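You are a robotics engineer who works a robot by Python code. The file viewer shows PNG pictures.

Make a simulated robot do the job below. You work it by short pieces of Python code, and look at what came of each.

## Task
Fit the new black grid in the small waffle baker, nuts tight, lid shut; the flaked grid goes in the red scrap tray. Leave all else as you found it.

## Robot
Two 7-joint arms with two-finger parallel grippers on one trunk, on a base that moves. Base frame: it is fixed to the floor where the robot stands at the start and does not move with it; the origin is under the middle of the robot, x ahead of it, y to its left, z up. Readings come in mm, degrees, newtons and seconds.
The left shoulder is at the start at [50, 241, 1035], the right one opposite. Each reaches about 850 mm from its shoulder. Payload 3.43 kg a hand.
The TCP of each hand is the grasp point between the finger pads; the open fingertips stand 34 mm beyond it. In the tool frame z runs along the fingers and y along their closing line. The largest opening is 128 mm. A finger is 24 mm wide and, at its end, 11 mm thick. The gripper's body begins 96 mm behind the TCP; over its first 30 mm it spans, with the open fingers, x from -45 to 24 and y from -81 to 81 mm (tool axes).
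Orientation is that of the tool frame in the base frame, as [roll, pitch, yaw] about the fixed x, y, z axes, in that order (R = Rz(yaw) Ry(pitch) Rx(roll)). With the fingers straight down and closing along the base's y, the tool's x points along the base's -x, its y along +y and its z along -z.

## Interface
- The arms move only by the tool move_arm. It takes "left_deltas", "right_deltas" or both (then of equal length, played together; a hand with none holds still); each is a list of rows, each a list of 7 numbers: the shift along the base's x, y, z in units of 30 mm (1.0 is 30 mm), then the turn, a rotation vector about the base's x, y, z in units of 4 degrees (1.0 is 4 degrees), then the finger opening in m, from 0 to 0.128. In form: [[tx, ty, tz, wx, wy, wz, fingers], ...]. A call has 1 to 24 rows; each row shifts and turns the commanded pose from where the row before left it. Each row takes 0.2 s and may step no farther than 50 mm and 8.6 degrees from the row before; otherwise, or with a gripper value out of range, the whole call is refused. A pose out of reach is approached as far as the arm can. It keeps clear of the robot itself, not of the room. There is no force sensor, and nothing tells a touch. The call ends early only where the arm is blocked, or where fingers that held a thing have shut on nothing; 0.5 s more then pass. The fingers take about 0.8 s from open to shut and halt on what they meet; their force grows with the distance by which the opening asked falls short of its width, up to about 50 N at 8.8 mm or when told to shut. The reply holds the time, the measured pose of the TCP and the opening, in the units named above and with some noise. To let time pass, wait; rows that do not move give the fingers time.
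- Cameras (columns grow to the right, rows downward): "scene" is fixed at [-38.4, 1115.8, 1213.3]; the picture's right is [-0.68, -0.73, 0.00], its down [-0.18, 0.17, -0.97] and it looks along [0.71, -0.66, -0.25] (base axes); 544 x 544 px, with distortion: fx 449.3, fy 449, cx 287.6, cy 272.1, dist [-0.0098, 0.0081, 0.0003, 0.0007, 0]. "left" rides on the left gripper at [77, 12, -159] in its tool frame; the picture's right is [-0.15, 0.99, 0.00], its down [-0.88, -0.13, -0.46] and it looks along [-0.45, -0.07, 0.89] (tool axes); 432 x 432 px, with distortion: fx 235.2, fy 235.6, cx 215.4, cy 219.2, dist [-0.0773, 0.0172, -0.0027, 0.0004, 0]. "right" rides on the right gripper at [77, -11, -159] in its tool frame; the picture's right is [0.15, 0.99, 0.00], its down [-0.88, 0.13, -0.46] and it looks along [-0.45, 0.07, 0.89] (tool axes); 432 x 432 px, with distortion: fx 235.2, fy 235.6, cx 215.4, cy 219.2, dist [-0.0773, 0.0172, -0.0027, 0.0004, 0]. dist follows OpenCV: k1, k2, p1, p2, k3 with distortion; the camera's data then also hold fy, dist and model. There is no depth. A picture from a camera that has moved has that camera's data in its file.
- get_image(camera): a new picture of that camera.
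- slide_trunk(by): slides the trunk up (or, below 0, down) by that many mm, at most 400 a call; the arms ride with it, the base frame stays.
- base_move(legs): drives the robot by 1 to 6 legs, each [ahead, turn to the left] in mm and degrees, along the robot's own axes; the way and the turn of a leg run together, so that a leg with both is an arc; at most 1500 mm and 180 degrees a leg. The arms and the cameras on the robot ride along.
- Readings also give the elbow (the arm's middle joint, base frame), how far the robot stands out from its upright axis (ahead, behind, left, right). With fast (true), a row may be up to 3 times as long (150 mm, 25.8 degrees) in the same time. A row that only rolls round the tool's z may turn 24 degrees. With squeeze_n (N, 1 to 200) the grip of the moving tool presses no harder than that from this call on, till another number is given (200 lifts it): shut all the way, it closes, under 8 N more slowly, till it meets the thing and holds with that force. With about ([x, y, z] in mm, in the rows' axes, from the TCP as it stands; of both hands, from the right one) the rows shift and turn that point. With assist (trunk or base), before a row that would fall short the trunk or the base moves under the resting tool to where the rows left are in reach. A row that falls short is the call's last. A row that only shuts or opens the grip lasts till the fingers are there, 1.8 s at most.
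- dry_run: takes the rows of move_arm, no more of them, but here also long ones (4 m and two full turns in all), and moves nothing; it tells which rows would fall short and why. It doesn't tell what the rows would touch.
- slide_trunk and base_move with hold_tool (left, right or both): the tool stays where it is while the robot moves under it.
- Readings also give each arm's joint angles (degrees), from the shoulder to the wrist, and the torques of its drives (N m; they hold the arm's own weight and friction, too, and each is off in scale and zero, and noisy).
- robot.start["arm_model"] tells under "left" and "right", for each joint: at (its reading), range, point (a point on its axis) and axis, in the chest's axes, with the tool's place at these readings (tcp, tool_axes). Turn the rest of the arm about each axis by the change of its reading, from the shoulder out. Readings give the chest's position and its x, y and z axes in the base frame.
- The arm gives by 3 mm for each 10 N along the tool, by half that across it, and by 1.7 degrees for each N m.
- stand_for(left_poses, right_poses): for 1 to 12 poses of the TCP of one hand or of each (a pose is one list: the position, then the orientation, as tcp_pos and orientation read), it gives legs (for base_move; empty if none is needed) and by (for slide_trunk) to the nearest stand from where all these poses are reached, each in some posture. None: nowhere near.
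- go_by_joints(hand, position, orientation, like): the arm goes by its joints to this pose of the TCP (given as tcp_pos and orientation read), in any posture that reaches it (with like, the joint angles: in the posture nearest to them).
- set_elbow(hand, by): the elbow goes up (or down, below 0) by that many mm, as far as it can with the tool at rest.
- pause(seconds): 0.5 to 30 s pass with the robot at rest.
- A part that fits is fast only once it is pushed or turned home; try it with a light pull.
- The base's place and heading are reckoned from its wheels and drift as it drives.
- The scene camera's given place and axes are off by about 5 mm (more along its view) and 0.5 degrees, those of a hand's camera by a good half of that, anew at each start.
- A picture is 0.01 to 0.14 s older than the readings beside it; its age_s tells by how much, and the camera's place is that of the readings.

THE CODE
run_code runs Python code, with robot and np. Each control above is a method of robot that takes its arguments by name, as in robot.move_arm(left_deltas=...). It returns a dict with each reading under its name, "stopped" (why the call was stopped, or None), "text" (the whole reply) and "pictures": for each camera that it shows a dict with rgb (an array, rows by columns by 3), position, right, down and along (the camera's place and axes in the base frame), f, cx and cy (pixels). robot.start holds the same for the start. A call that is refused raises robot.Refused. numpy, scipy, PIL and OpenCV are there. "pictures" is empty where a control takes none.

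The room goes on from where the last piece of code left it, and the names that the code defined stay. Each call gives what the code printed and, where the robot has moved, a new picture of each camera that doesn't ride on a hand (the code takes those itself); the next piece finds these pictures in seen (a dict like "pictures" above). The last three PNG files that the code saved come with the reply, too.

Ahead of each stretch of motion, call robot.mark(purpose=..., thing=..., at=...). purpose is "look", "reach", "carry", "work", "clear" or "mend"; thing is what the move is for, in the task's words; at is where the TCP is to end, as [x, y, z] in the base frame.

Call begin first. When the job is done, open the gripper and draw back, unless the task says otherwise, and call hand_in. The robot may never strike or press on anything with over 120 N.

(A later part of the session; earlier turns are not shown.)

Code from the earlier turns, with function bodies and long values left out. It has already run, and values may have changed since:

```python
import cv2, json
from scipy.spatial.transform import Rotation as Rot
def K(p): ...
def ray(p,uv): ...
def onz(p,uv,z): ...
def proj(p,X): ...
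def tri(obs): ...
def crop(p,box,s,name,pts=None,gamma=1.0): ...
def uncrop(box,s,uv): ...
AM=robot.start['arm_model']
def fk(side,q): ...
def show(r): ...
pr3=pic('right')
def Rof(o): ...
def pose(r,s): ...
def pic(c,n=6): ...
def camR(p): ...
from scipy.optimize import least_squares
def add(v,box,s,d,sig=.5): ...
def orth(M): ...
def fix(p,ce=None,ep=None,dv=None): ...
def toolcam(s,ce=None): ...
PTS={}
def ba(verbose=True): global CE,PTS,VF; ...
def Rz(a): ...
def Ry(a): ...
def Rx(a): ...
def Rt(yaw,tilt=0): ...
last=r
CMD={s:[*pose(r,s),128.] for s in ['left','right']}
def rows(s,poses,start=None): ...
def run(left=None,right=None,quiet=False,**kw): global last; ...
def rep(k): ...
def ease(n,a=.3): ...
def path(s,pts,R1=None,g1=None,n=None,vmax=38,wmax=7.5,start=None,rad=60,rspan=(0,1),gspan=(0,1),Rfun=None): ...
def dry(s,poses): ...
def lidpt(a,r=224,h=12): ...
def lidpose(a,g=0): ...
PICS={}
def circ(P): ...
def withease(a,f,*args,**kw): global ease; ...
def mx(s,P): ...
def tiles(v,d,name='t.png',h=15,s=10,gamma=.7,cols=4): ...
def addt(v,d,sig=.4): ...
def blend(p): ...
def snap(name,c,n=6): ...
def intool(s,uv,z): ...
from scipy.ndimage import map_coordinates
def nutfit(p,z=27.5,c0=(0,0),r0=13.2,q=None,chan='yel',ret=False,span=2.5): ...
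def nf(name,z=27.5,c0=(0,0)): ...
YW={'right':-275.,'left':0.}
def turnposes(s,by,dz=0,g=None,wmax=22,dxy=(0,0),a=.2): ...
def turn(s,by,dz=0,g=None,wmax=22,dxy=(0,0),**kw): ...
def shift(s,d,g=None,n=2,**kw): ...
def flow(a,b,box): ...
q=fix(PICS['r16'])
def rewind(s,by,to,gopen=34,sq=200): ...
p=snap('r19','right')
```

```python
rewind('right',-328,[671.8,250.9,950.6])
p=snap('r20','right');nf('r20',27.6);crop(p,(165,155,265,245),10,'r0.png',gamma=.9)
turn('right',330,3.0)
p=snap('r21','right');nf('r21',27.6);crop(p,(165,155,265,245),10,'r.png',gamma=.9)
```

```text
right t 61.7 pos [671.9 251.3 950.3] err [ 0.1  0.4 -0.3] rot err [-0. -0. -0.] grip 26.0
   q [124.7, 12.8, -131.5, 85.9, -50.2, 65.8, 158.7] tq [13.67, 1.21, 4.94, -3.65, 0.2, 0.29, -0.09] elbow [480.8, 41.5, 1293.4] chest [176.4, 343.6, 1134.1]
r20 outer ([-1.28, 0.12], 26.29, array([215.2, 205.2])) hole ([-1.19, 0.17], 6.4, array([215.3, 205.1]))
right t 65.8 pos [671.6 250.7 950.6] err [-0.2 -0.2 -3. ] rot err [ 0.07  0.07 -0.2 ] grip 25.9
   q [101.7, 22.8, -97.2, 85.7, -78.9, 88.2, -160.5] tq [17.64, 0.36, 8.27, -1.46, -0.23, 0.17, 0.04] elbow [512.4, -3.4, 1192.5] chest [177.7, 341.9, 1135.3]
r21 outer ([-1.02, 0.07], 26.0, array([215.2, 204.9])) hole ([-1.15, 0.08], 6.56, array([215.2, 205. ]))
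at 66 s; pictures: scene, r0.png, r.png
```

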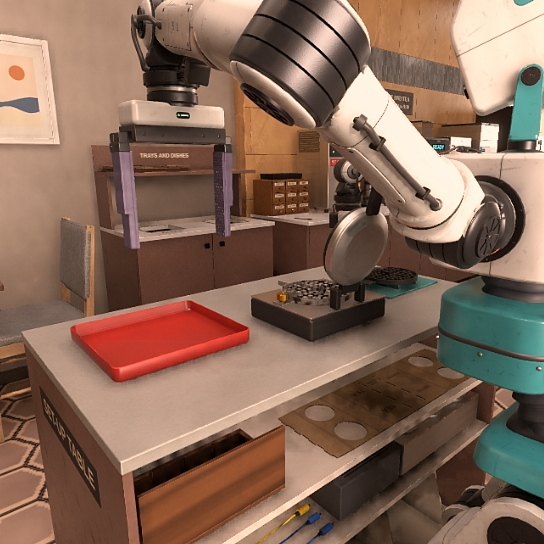

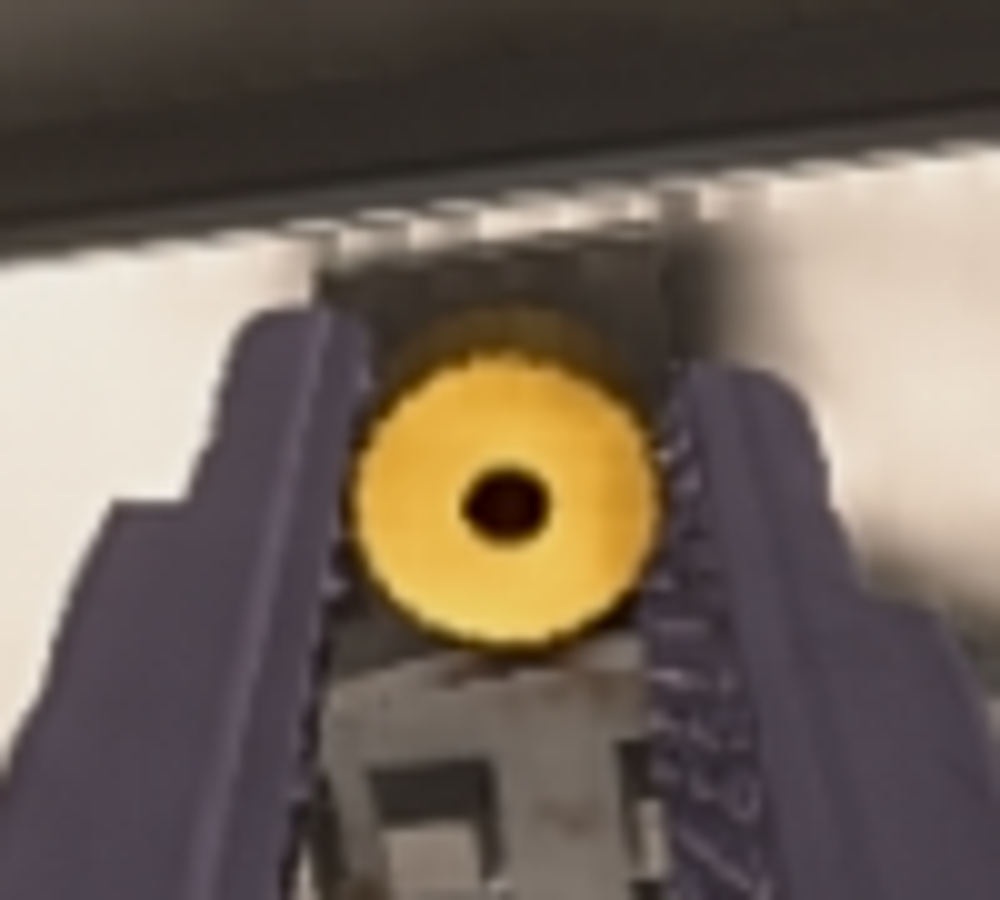

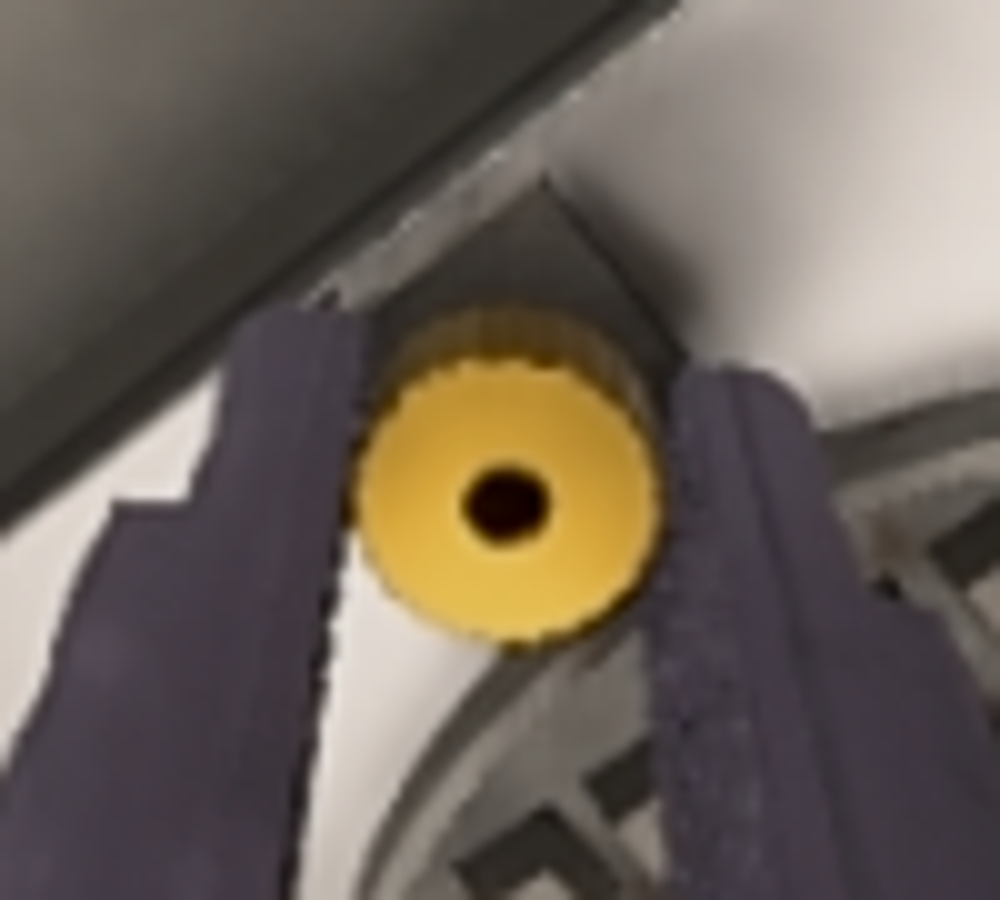

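```python
TURNS={'right':970,'left':0}
for i in range(2):
    rewind('right',-330,[671.8,250.9,950.8+.5*i])
    turn('right',330,3.2);TURNS['right']+=330
    n='r22_%d'%i;p=snap(n,'right');nf(n,27.6);crop(p,(165,155,265,245),10,'r%d.png'%i,gamma=.9)
    if last['stopped'] or last['right_tcp_pos'][2]-CMD['right'][0][2]>-1.4: break
print(TURNS)
```

```text
right t 71.0 pos [672.3 251.5 950.9] err [0.5 0.6 0.1] rot err [ 0.16 -0.16  0.1 ] grip 25.9
   q [123.7, 13.6, -130.1, 85.9, -51.7, 66.5, 159.4] tq [14.33, 1.13, 4.64, -2.8, 0.3, 0.25, -0.05] elbow [484.5, 41.4, 1293.6] chest [176.9, 343.4, 1135.1]
right t 75.1 pos [672.4 251.8 951.1] err [ 0.6  0.9 -2.9] rot err [ 0.07 -0.07  0.1 ] grip 25.9
   q [101.5, 22.9, -96.7, 85.9, -79.3, 88.5, -160.5] tq [17.09, 1.85, 7.46, -1.38, -0.17, 0.98, -0.12] elbow [509.9, -4.3, 1188.1] chest [177.1, 342.9, 1134.4]
r22_0 outer ([-0.73, 0.19], 26.23, array([215.4, 204.6])) hole ([-0.9, 0.08], 6.5, array([215.2, 204.8]))
right t 80.1 pos [672.1 251.4 950.7] err [ 0.3  0.5 -0.6] rot err [ 0.1  -0.35 -0.  ] grip 25.8
   q [123.6, 13.9, -129.5, 86.2, -52.5, 66.7, 160.0] tq [14.34, 1.51, 4.69, -3.04, 0.1, 0.19, -0.01] elbow [485.5, 38.7, 1292.0] chest [177.2, 343.6, 1136.0]
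right t 84.4 pos [671.8 250.6 953.2] err [ 0.  -0.3 -1.3] rot err [-0.13  0.15 -0.1 ] grip 25.8
   q [101.4, 22.7, -96.2, 85.4, -79.4, 89.2, -160.4] tq [15.82, 0.1, 6.56, -1.27, 0.17, 0.26, 0.04] elbow [510.5, -1.2, 1191.5] chest [177.2, 343.6, 1135.7]
r22_1 outer ([-1.32, 0.13], 26.13, array([215.2, 205.2])) hole ([-1.54, 0.02], 6.61, array([215.1, 205.4]))
{'right': 1630, 'left': 0}
at 84 s; pictures: scene, r0.png, r1.png
```

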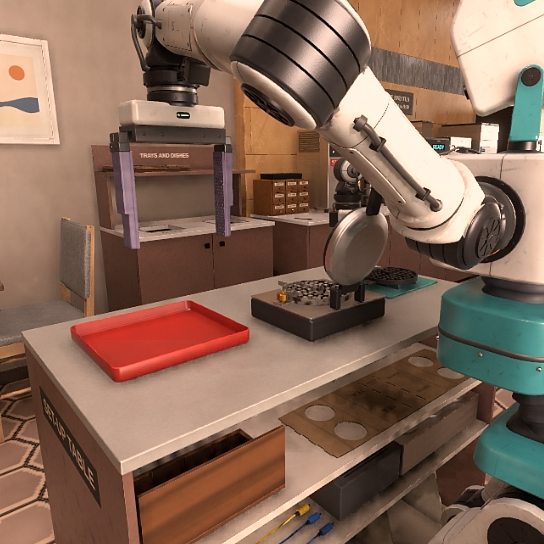

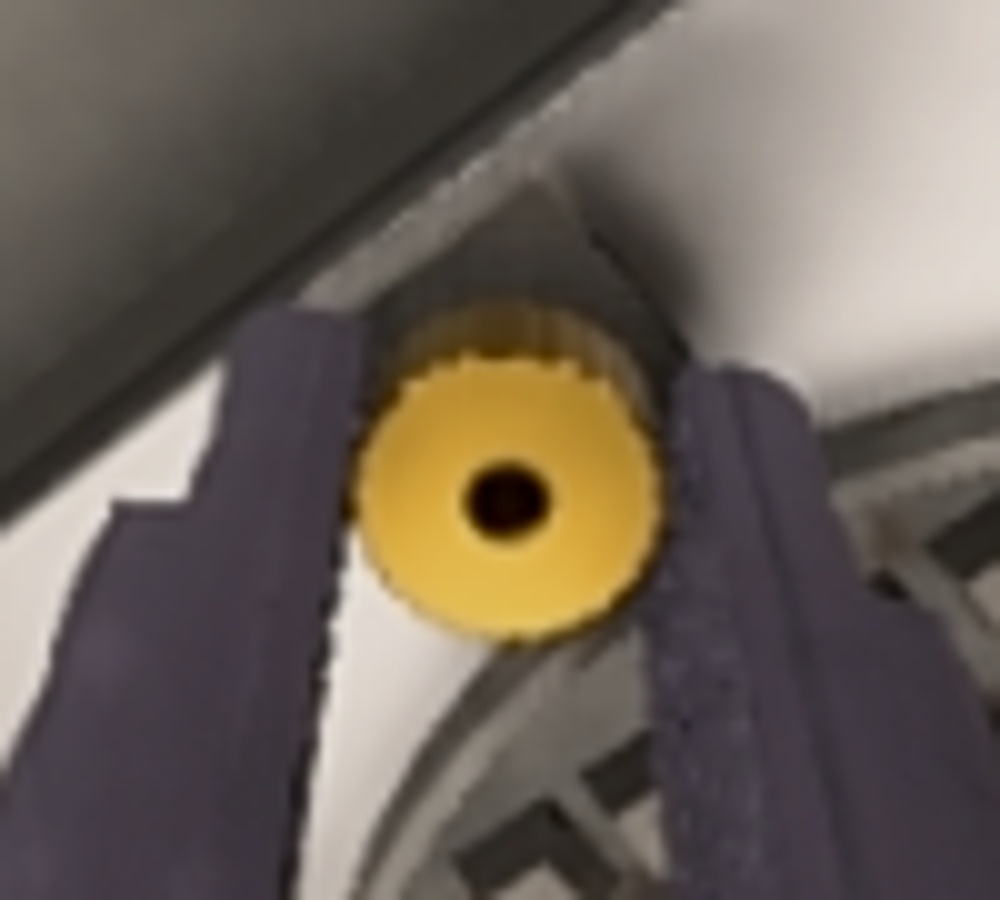

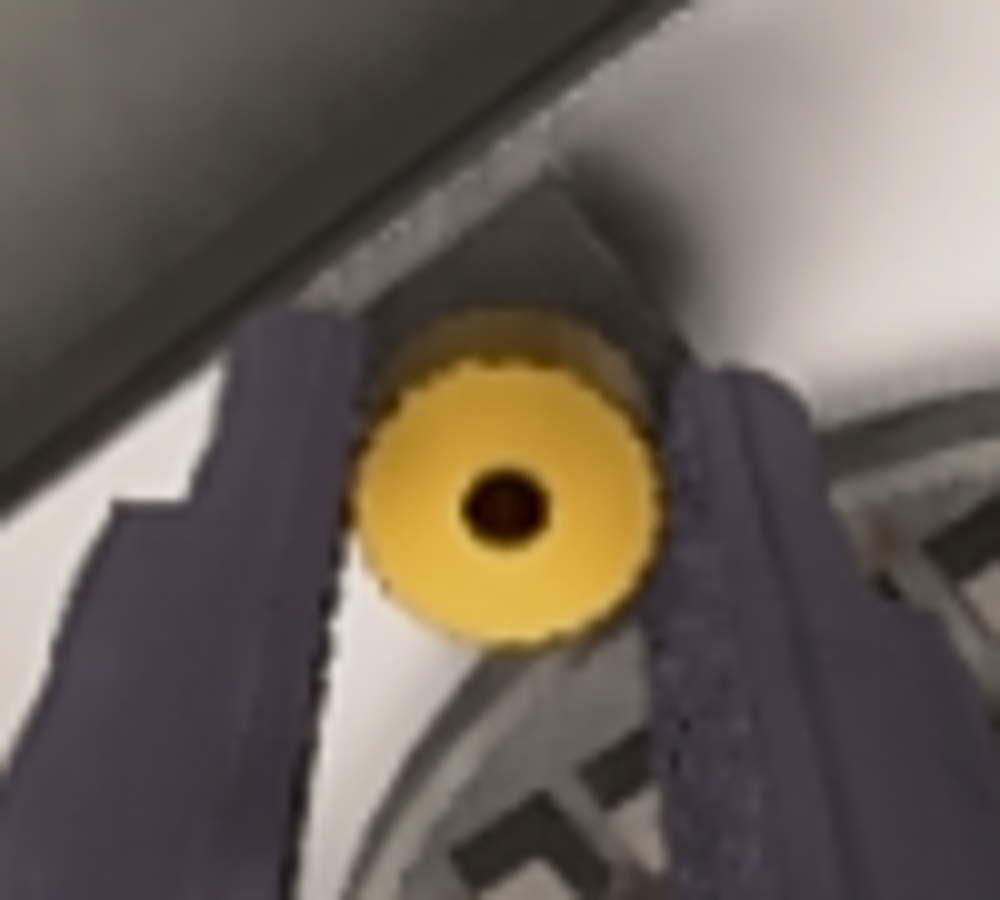

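```python
shift('right',[0,0,3])
p=snap('r23','right');nf('r23',27.6);crop(p,(165,155,265,245),10,'r.png',gamma=.9)
```

```text
right t 85.0 pos [670.8 251.1 958.2] err [-1.   0.2  0.7] rot err [-0.07 -0.07 -0.2 ] grip 25.8
   q [101.7, 22.6, -96.0, 85.3, -79.2, 89.5, -160.4] tq [15.41, -0.01, 6.6, -1.44, 0.14, 0.24, -0.01] elbow [511.1, 0.5, 1191.6] chest [177.2, 343.6, 1135.7]
r23 outer ([-1.34, 0.14], 26.17, array([215.2, 205.2])) hole ([-1.52, 0.03], 6.52, array([215.1, 205.4]))
at 85 s; pictures: scene, r.png
```

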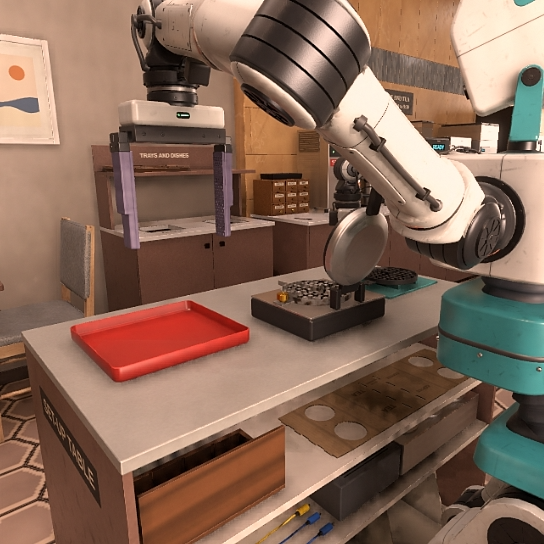

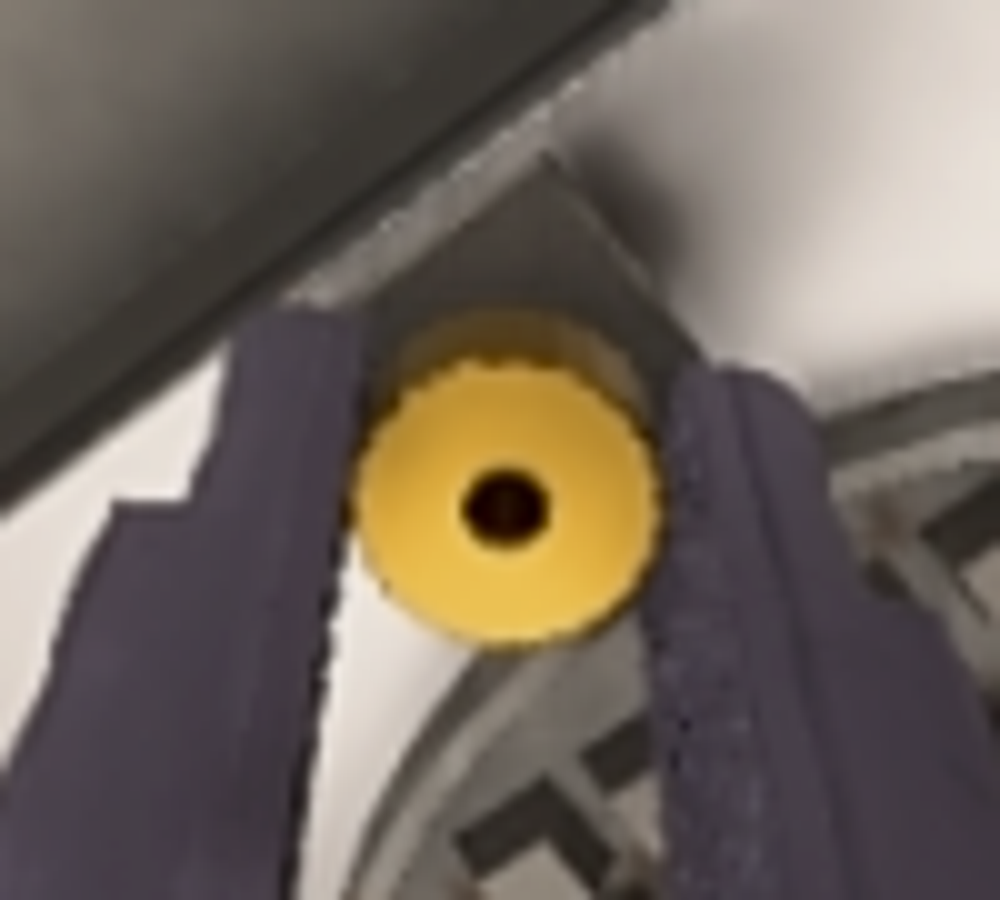

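```python
def edgepts(p,a,b,n=20,w=4,ch=None):
    a,b=np.array(a,float),np.array(b,float);d=(b-a)/np.linalg.norm(b-a);nn=np.array([-d[1],d[0]]);I=p['rgb'].astype(float);out=[]
    for u in np.linspace(0,1,n):
        s=np.linspace(-w,w,81);uv=a+(b-a)*u+s[:,None]*nn
        g=sum(np.gradient(map_coordinates(I[...,c],[uv[:,1],uv[:,0]],order=3,prefilter=False))**2 for c in range(3));out.append(uv[np.argmax(g)])
    return np.array(out)
E={'r12':((1290,205),(1175,490)),'r16':((1140,5),(1290,390)),'r9':((300,225),(1000,340)),'r7':((200,135),(1000,255))}
for z in [834,838,842]:
    o=[]
    for v,(a,b_) in E.items():
        q=fix(PICS[v]);X=np.array([onz(q,uv,z) for uv in edgepts(q,uncrop((0,0),3,a),uncrop((0,0),3,b_),w=2)])
        o.append(np.median(X[:,0]-(X[:,1]-300)*.036))
    X=np.array([onz(VF['pr3'],uv,z) for uv in edgepts(pr3,(200/2.5,173/2.5),(800/2.5,283/2.5),w=2)]);o.append(np.median(X[:,0]-(X[:,1]-300)*.036))
    print(z,np.array(o))
# plane sweep on the table's texture
def ortho(q,z,xr,yr,st=1.):
    xs,ys=np.meshgrid(np.arange(*xr,st),np.arange(*yr,st),indexing='ij');uv=proj(q,np.c_[xs.ravel(),ys.ravel(),np.full(xs.size,z)])
    return np.stack([map_coordinates(q['rgb'][...,c].astype(float),[uv[:,1],uv[:,0]],order=3).reshape(xs.shape) for c in range(3)],-1)
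from scipy.ndimage import gaussian_filter as gf
def hp(a): a=a.mean(-1);a=gf(a,1.5)-gf(a,6);a=a[8:-8,8:-8];return (a-a.mean())/a.std()
for a,b_ in [('r11','r12'),('r11','r16'),('r15','r16'),('r12','r16'),('r6','r11')]:
    zs=np.arange(828,852,1.);sc=[(hp(ortho(fix(PICS[a]),z,(690,860),(115,195)))*hp(ortho(fix(PICS[b_]),z,(690,860),(115,195)))).mean() for z in zs];print(a,b_,zs[np.argmax(sc)],round(max(sc),2))
tc=toolcam('right')
for z in [26,40,42,44,46,48]: print(z,(proj(tc,[12.4,-1.5,z])[0]+.5-[165,155])*10)
```

```text
834 [444.8 447.3 449.3 447.6 448.7]
838 [448.  449.9 448.7 447.2 448.8]
842 [451.1 452.4 448.1 446.9 448.9]
r11 r12 838.0 0.42
r11 r16 845.0 0.55
r15 r16 845.0 0.62
r12 r16 850.0 0.4
r6 r11 837.0 0.65
26 [511.8 361.3]
40 [511.8 306.6]
42 [511.9 299.3]
44 [511.9 292.2]
46 [511.9 285.2]
48 [511.9 278.2]
at 85 s; pictures: none, as the robot has not moved
```

```python
PARKR=np.array([625,168,886.5])
robot.mark(purpose='carry',thing='right nut',at=PARKR.tolist())
t=CMD['right'][0]
run(right=path('right',[[t[0],t[1],992],[PARKR[0],PARKR[1],985],[PARKR[0],PARKR[1],893]],n=14,rad=18))
p=snap('r24','right');nf('r24',27.6)
crop(fix(p),(0,0,432,300),3,'r2.png',pts=[PTS[k] for k in ['FR','BR','nutR','gL','mN','mF']],gamma=.8)
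p=snap('s24','scene');crop(fix(p),(340,250,430,330),12,'s.png',gamma=.8,pts=[[625,168,839],[625,168,893-26.3]])
```

```text
right t 88.1 pos [624.9 167.7 892.7] err [-0.1 -0.3 -0.3] rot err [-0.07 -0.07 -0.2 ] grip 25.8
   q [97.4, 40.3, -100.8, 104.3, -86.0, 83.0, -159.2] tq [12.99, 0.28, 6.72, 0.06, 0.06, 0.09, 0.03] elbow [471.7, -84.4, 1163.4] chest [177.9, 344.7, 1135.7]
r24 outer ([-1.37, 0.12], 26.24, array([215.2, 205.3])) hole ([-1.52, 0.03], 6.6, array([215.1, 205.4]))
at 88 s; pictures: scene, r2.png, s.png
```

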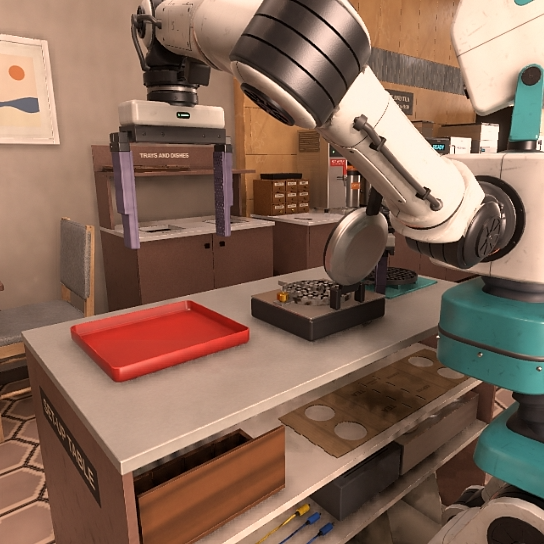

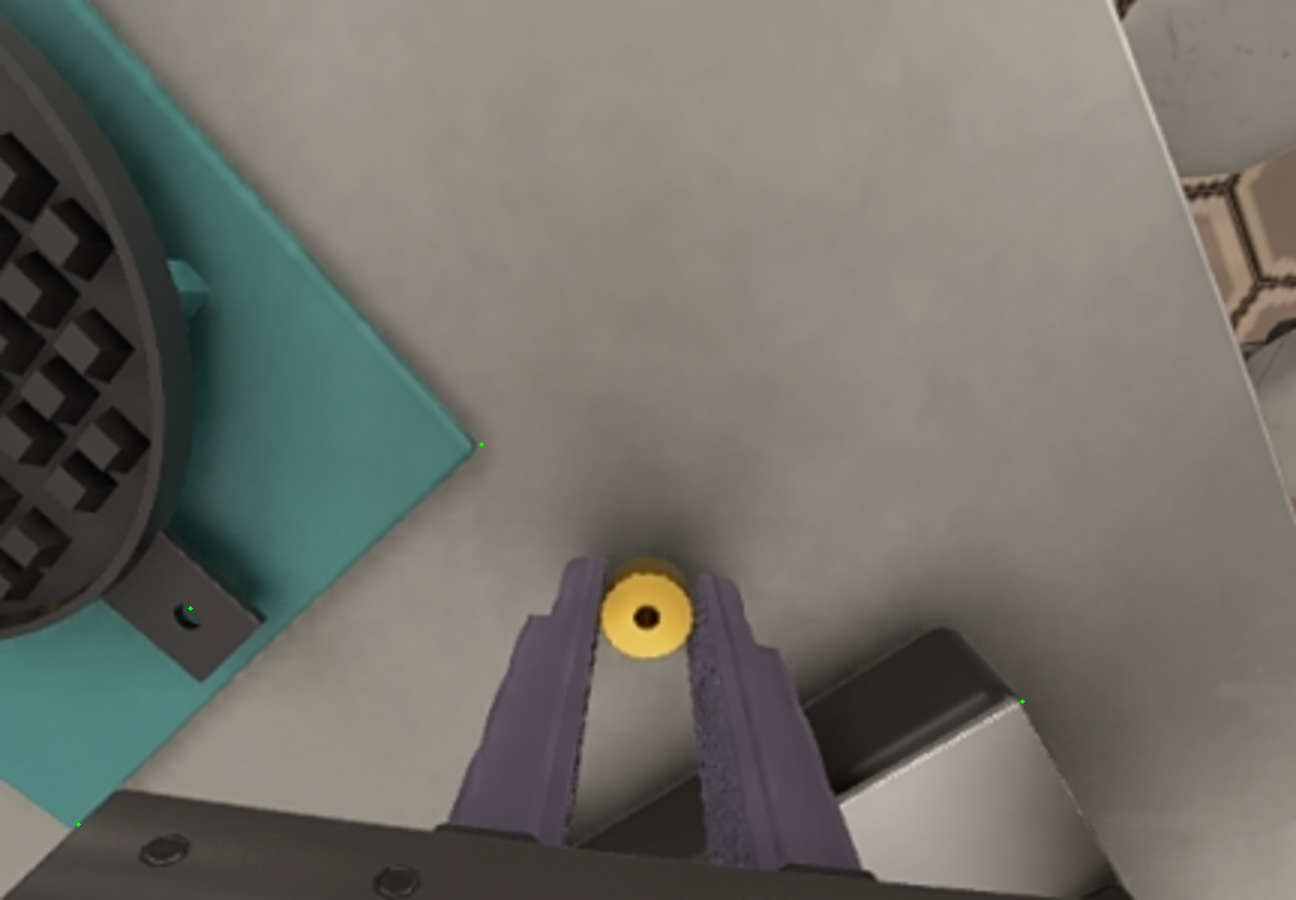

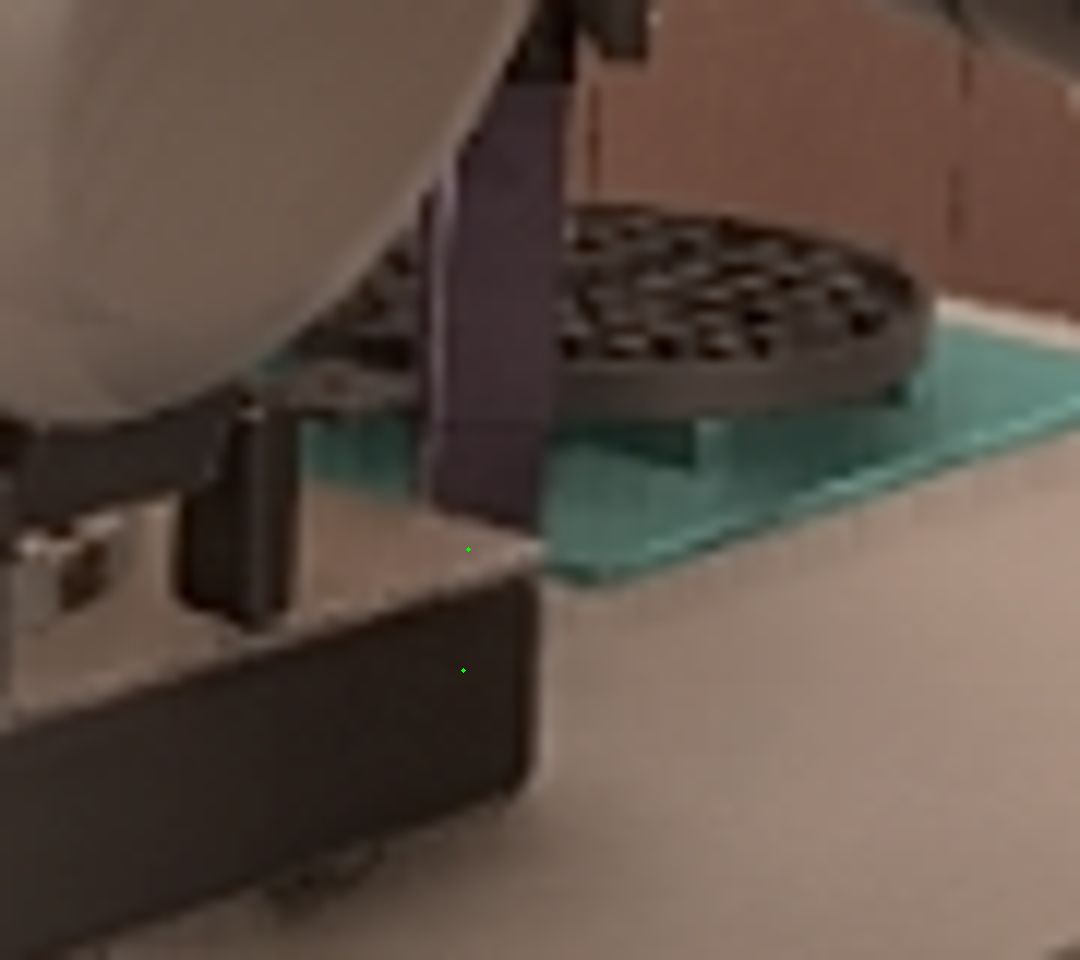

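```python
def zerr(s): return last[s+'_tcp_pos'][2]-CMD[s][0][2]
shift('right',[0,0,-7.5],n=3)
for i in range(3):
    if zerr('right')>1.2: break
    shift('right',[0,0,-2.5])
p=snap('r25','right');nf('r25',27.6);crop(p,(165,155,265,245),10,'r.png',gamma=.9)
```

```text
right t 89.1 pos [625.  167.1 885.5] err [ 0.  -0.9  0. ] rot err [-0.07 -0.07 -0.2 ] grip 25.8
   q [96.7, 40.2, -101.1, 104.2, -86.7, 82.3, -159.2] tq [12.86, 0.31, 6.36, -0.16, -0.01, 0.07, 0.01] elbow [470.8, -86.2, 1160.4] chest [177.8, 344.7, 1135.7]
right t 89.7 pos [624.7 168.2 883.6] err [-0.3  0.2  0.6] rot err [-0.07 -0.07 -0.2 ] grip 25.8
   q [96.6, 40.2, -101.1, 104.2, -86.8, 82.2, -159.2] tq [12.49, -0.42, 5.75, 0.31, -0.1, 0.05, 0.07] elbow [471.7, -85.8, 1159.3] chest [177.6, 344.8, 1135.8]
right t 90.3 pos [624.7 168.2 883.6] err [-0.3  0.2  3.1] rot err [-0.08 -0.21 -0.2 ] grip 25.8
   q [96.5, 40.2, -101.1, 104.2, -87.0, 82.2, -159.1] tq [9.71, -0.71, 4.54, -0.47, -0.1, -0.28, 0.05] elbow [471.7, -85.8, 1159.3] chest [176.7, 343.0, 1135.8]
r25 outer ([-1.41, 0.1], 26.22, array([215.2, 205.3])) hole ([-1.55, 0.04], 6.56, array([215.1, 205.4]))
at 90 s; pictures: scene, r.png
```

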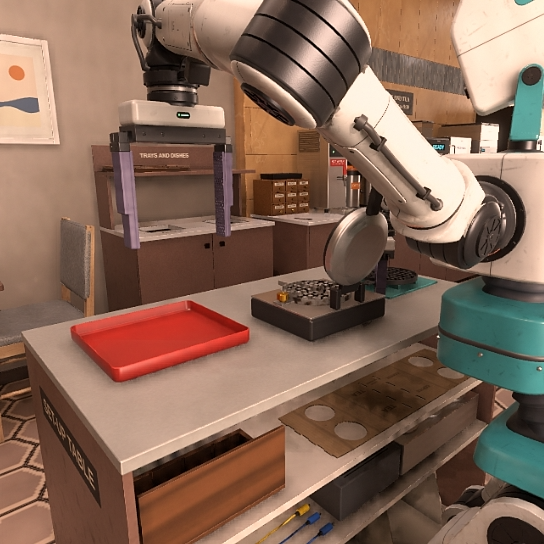

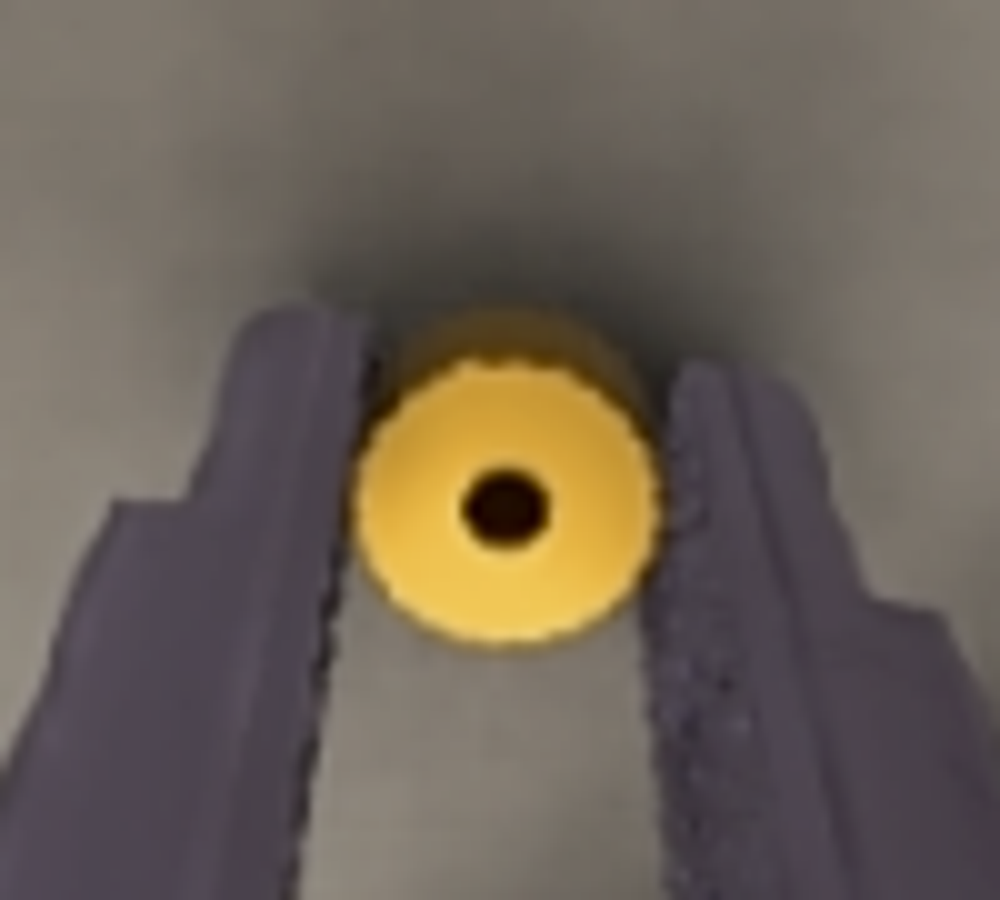

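```python
PARKR=np.array([625,168,883.4]);R=CMD['right'][1]
GY=-0.9;TILT=14
TABN=np.array([830,-25.5,870.])
Rg=Rt(GY,TILT);hov=TABN-20*Rg[:,2]+[-10,0,70]
robot.mark(purpose='clear',thing='right nut',at=hov.tolist())
run(right=[(PARKR-[0,0,.6],R,0),(PARKR-[0,0,.6],R,42)])
p=snap('r26','right');nf('r26',25.5);crop(p,(165,155,265,245),8,'r.png',gamma=.9)
run(right=path('right',[PARKR+[0,0,85],hov],Rg,52,n=12,rspan=(.12,1),rad=40))
p=snap('r27','right');crop(fix(p),(0,0,432,300),3,'r2.png',pts=[PTS[k] for k in ['BR','gL','gR','tL','tR','mF']],gamma=.7)
NL=PTS['nutL'].copy()
robot.mark(purpose='reach',thing='left nut',at=[NL[0],NL[1],949.6])
P=withease(.2,path,'left',[[NL[0]-15,NL[1]+40,1090],[NL[0],NL[1],1015]],g1=50,n=18,Rfun=lambda u:Rt(-.6+(-115+.6)*u))
print(mx('left',P));run(left=P);YW['left']=-115
p=snap('l28','left');crop(fix(p),(0,0,432,300),3,'l.png',pts=[PTS[k] for k in ['FL','BL','FR','BR','nutR','nutL']],gamma=.8)
```

```text
right t 91.0 pos [626.  167.1 882. ] err [ 1.  -0.9 -0.8] rot err [-0.15 -0.13 -0.2 ] grip 41.6
   q [96.4, 40.2, -101.2, 104.3, -87.1, 82.1, -159.0] tq [12.98, -0.46, 6.35, -0.35, 0.02, 0.1, 0.01] elbow [468.7, -85.3, 1157.2] chest [178.7, 342.3, 1136.2]
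r26 outer ([-1.55, 0.02], 26.19, array([215. , 206.4])) hole ([-1.54, 0.01], 6.6, array([215. , 206.4]))
right t 94.0 pos [815.5 -24.9 959.5] err [0.34 0.52 0.09] rot err [-0.29 -0.2   0.13] grip 52.7
   q [99.0, 41.2, -96.7, 58.8, -88.2, 79.5, -162.3] tq [16.25, -0.04, 5.41, -0.11, -0.06, -0.14, 0.03] elbow [465.5, -89.6, 1169.0] chest [177.3, 343.1, 1133.7]
(18, np.float64(28.72555098992032), np.float64(7.726488401467087))
left t 97.3 pos [ 660.   506.6 1079.7] err [-20.01  48.1   64.7 ] rot err [-0.  -0.  22.5] grip 63.0
   q [-65.7, 146.6, 88.0, 86.2, 109.7, -102.4, -37.1] tq [13.03, 0.65, 3.9, -0.15, 0.03, 0.22, -0.16] elbow [478.4, 735.4, 1245.1] chest [176.9, 343.4, 1135.1]
at 97 s; pictures: scene, r.png, r2.png, l.png
```

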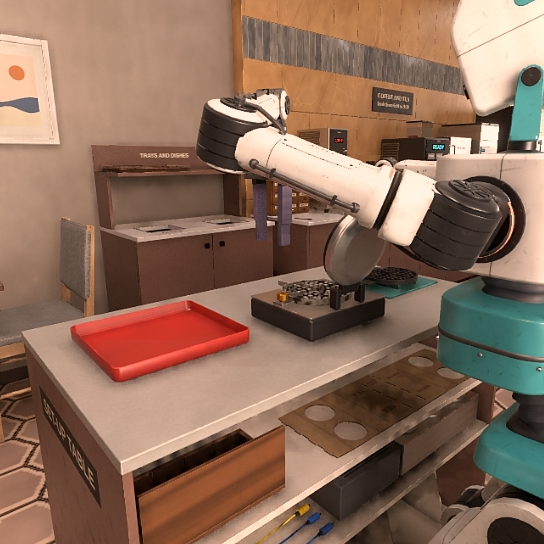

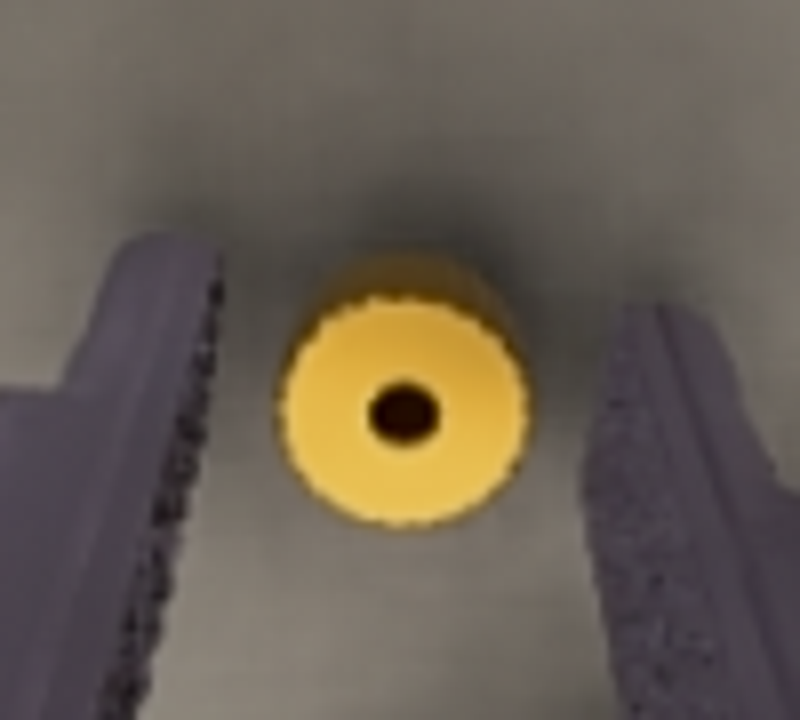

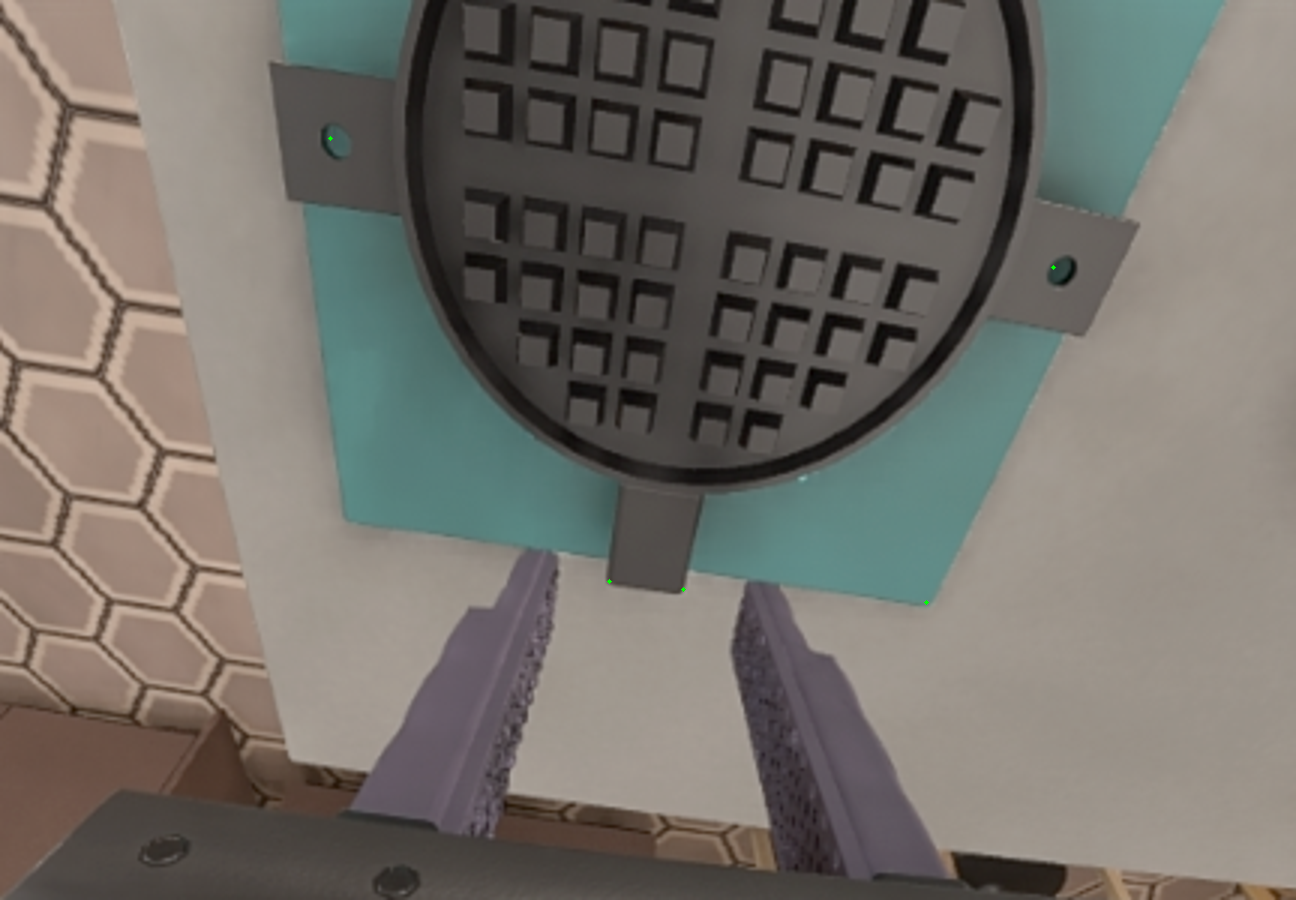

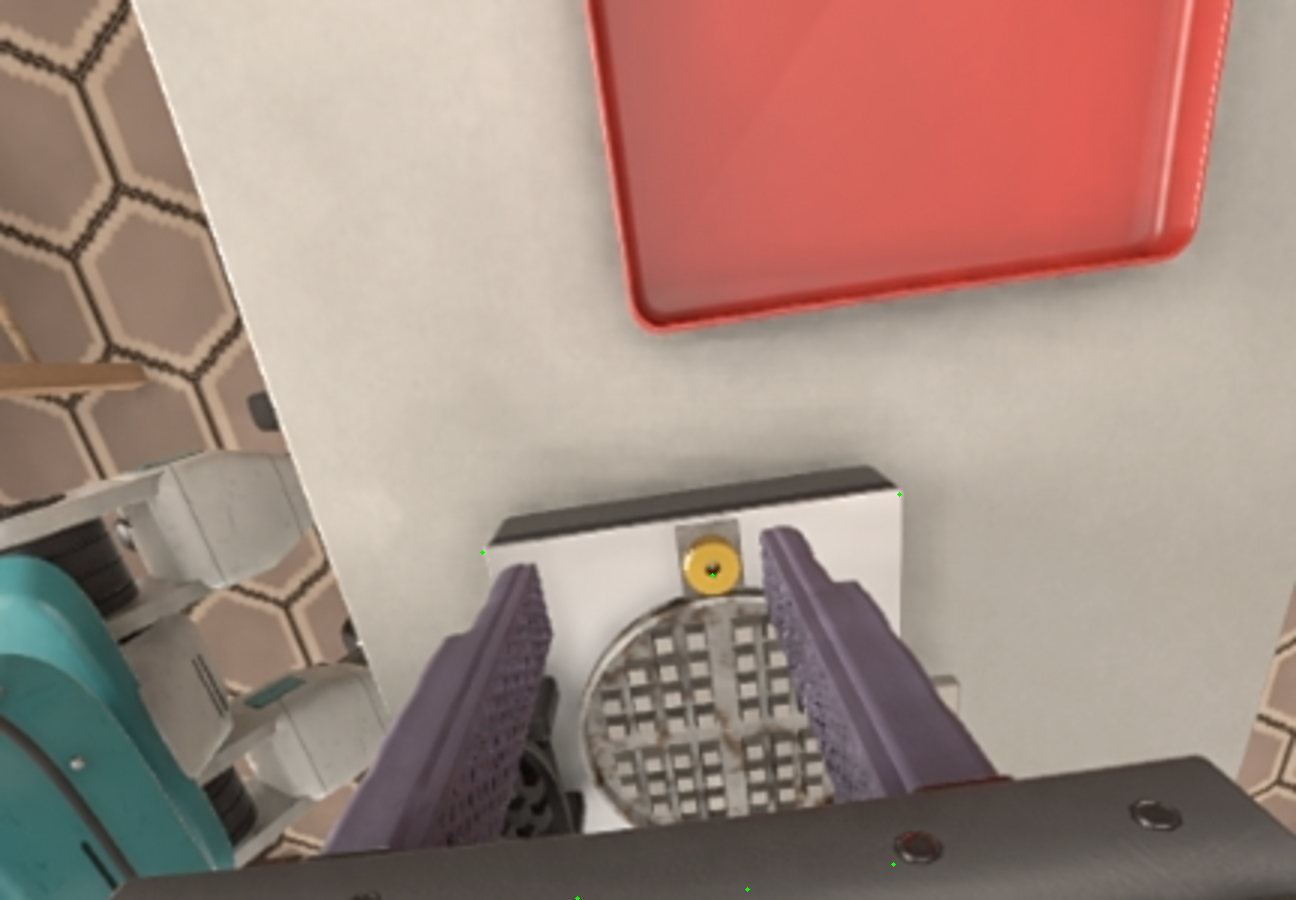

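```python
print(last['text'][:900])
CH=np.array(last['chest position']);CR=Rz(-.6)
def fkw(s,q):
    t,R,P=fk(s,q);return CR@t+CH,CR@R,P@CR.T+CH
def ik(s,t,R,q0,w=.02):
    rg=np.array(AM[s]['range']);q0=np.clip(np.array(q0,float),rg[:,0]+1,rg[:,1]-1)
    def f(q):
        a,b,_=fkw(s,q);return np.r_[a-t,200*Rot.from_matrix(b@R.T).as_rotvec(),w*(q-q0)]
    so=least_squares(f,q0,bounds=(rg[:,0],rg[:,1]));return so.x,np.linalg.norm(so.fun[:6])
q0=np.array(last['left_joint angles']);t0=fkw('left',q0)[0];print(t0)
for tgt in [(620,640,1080),(600,700,1080),(590,730,1080),(570,770,1080),(640,720,1070)]:
    tgt=np.array(tgt,float)
    q1,e=ik('left',tgt,Rt(-150),[112,55,-90,88,112,-100,-110])
    T=np.array([fkw('left',q0+(q1-q0)*u)[0] for u in np.linspace(0,1,21)])
    d=tgt-t0;k=np.clip((T-t0)@d/(d@d),0,1);dev=np.linalg.norm(T-t0-k[:,None]*d,axis=1)
    print(tgt,q1,round(e,2),'dev',dev.max().round(),'minz',T[:,2].min().round());print(T[::3].round().tolist())
```

```text
clock: 97.3
left_tcp_pos: [660.0, 506.6, 1079.7]
left_orientation: [180.0, 0.0, 87.5]
left_grip_width: 63.0
left_joint angles: [-65.7, 146.6, 88.0, 86.2, 109.7, -102.4, -37.1]
left_joint torques: [13.03, 0.65, 3.9, -0.15, 0.03, 0.22, -0.16]
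left_elbow: [478.4, 735.4, 1245.1]
left hand out of reach, approached as far as the arm can: row 14 (row 14: joint 1, 2 at its end (1 is at the shoulder); short by 16.0 mm and 4.0 degrees)
right_tcp_pos: [815.2, -24.8, 959.7]
right_orientation: [-179.7, 14.2, 179.3]
right_grip_width: 52.7
right_joint angles: [99.0, 41.3, -96.7, 58.9, -88.3, 79.5, -162.3]
right_joint torques: [16.11, -0.58, 5.57, -0.51, -0.03, -0.03, 0.02]
right_elbow: [466.7, -88.6, 1170.4]
left joints allow a turn about the tool's z of: [130.0, -210.0]
trunk travel left (down, up): [-306.0, 95.0]
robot x, y, heading: [180.2, 343.9, -0.6]
stands out: [662.0, 280.0, 458.0, 492.0]
chest
[ 659.4  506.4 1081.1]
[ 620.  640. 1080.] [ 116.3   55.5  -92.    97.1  107.7 -107.5 -105.3] 0.0 dev 249.0 minz 1025.0
[[659.0, 506.0, 1081.0], [651.0, 684.0, 1151.0], [584.0, 820.0, 1166.0], [535.0, 873.0, 1110.0], [546.0, 837.0, 1045.0], [586.0, 750.0, 1025.0], [614.0, 668.0, 1050.0]]
[ 600.  700. 1080.] [ 117.    64.5  -91.2   98.6  105.6 -111.  -112.6] 0.0 dev 204.0 minz 1035.0
[[659.0, 506.0, 1081.0], [651.0, 679.0, 1154.0], [582.0, 817.0, 1178.0], [523.0, 881.0, 1132.0], [521.0, 864.0, 1065.0], [557.0, 797.0, 1035.0], [590.0, 726.0, 1051.0]]
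[ 590.  730. 1080.] [ 117.3   68.6  -90.7   98.4  104.2 -112.8 -116.8] 0.0 dev 185.0 minz 1040.0
[[659.0, 506.0, 1081.0], [651.0, 677.0, 1156.0], [582.0, 816.0, 1185.0], [518.0, 886.0, 1143.0], [509.0, 879.0, 1076.0], [543.0, 821.0, 1041.0], [578.0, 756.0, 1053.0]]
[ 570.  770. 1080.] [ 119.9   74.6  -92.2   98.6  102.6 -115.  -122.7] 0.0 dev 162.0 minz 1046.0
[[659.0, 506.0, 1081.0], [651.0, 675.0, 1159.0], [579.0, 816.0, 1195.0], [508.0, 893.0, 1159.0], [490.0, 897.0, 1091.0], [519.0, 850.0, 1050.0], [556.0, 794.0, 1055.0]]
[ 640.  720. 1070.] [ 115.2   60.9  -93.5   88.5  102.1 -108.8 -120.2] 0.0 dev 221.0 minz 1014.0
[[659.0, 506.0, 1081.0], [656.0, 688.0, 1154.0], [588.0, 835.0, 1176.0], [530.0, 903.0, 1122.0], [533.0, 887.0, 1047.0], [580.0, 817.0, 1014.0], [623.0, 745.0, 1034.0]]
at 97 s; pictures: none, as the robot has not moved
```

```python
robot.mark(purpose='mend',thing='left nut',at=[590,730,1080])
o=Rot.from_matrix(Rt(-150)).as_euler('xyz',degrees=True)
last=robot.go_by_joints(hand='left',position=[590,730,1080],orientation=o.tolist(),like=[117.3,68.6,-90.7,98.4,104.2,-112.8,-116.8])
CMD['left']=[np.array([590,730,1080.]),Rt(-150),63.];print(last['stopped']);rep('left');YW['left']=-150
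P=path('left',[[NL[0]-8,NL[1]+25,1065],[NL[0],NL[1],975]],g1=46,Rfun=lambda u:Rt(-150-50*u),n=12)
tn=np.array([NL[0],NL[1],949.6])
dry('left',P+[(tn,Rt(-200+a),50) for a in range(0,331,30)])
```

```text
None
left t 103.9 pos [ 590.2  729.4 1079.9] err [ 0.2 -0.6 -0.1] rot err [-0.05  0.09 -0.1 ] grip 63.0
   q [117.5, 68.6, -90.9, 98.2, 104.3, -112.9, -116.9] tq [7.92, -4.17, 4.29, 0.44, -0.12, 0.25, -0.17] elbow [346.8, 861.0, 1195.3] chest [176.9, 342.5, 1133.7]
every row is in reach
at 104 s; pictures: scene
```

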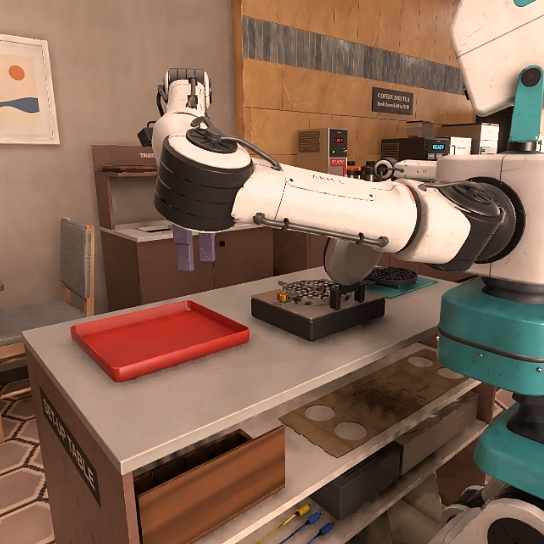

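```python
_run=run
def run(*a,**k):
    r=_run(*a,**k)
    for l in r['text'].split('\n'):
        if 'short' in l or 'reach' in l or 'blocked' in l: print('!!',l)
    return r
snap('l29','left')
robot.mark(purpose='reach',thing='left nut',at=[NL[0],NL[1],949.6])
print(mx('left',P));run(left=P);YW['left']=-200
p=snap('l30','left');crop(fix(p),(0,0,432,300),3,'l.png',pts=[PTS[k] for k in ['FL','BL','FR','BR','nutR','nutL']],gamma=.8)
q=fix(PICS['l28']);tiles('l28',{k:proj(q,PTS[k])[0] for k in ['FL','BL','nutL']},'t1.png')
q=fix(PICS['l30']);d={k:proj(q,PTS[k])[0] for k in ['FL','BL','nutL']};d['studR']=proj(q,PTS['nutR']-[0,0,14])[0]
tc=toolcam('left');d.update(f1=proj(tc,[12,-24,34])[0],f2=proj(tc,[12,24,34])[0],f3=proj(tc,[-12,-24,34])[0])
tiles('l30',d,'t2.png')
```

```text
(12, np.float64(38.758918628134005), np.float64(5.67781222780937))
left t 106.7 pos [680.7 458.4 975.5] err [ 0.69 -0.1   0.5 ] rot err [0.22 0.03 0.2 ] grip 46.1
   q [100.7, 27.2, -91.7, 85.9, 99.2, -94.2, -140.4] tq [13.67, 0.72, 4.42, 0.76, -0.02, 0.24, -0.11] elbow [511.1, 703.9, 1184.1] chest [176.7, 341.8, 1135.1]
at 107 s; pictures: scene, l.png, t1.png, t2.png
```

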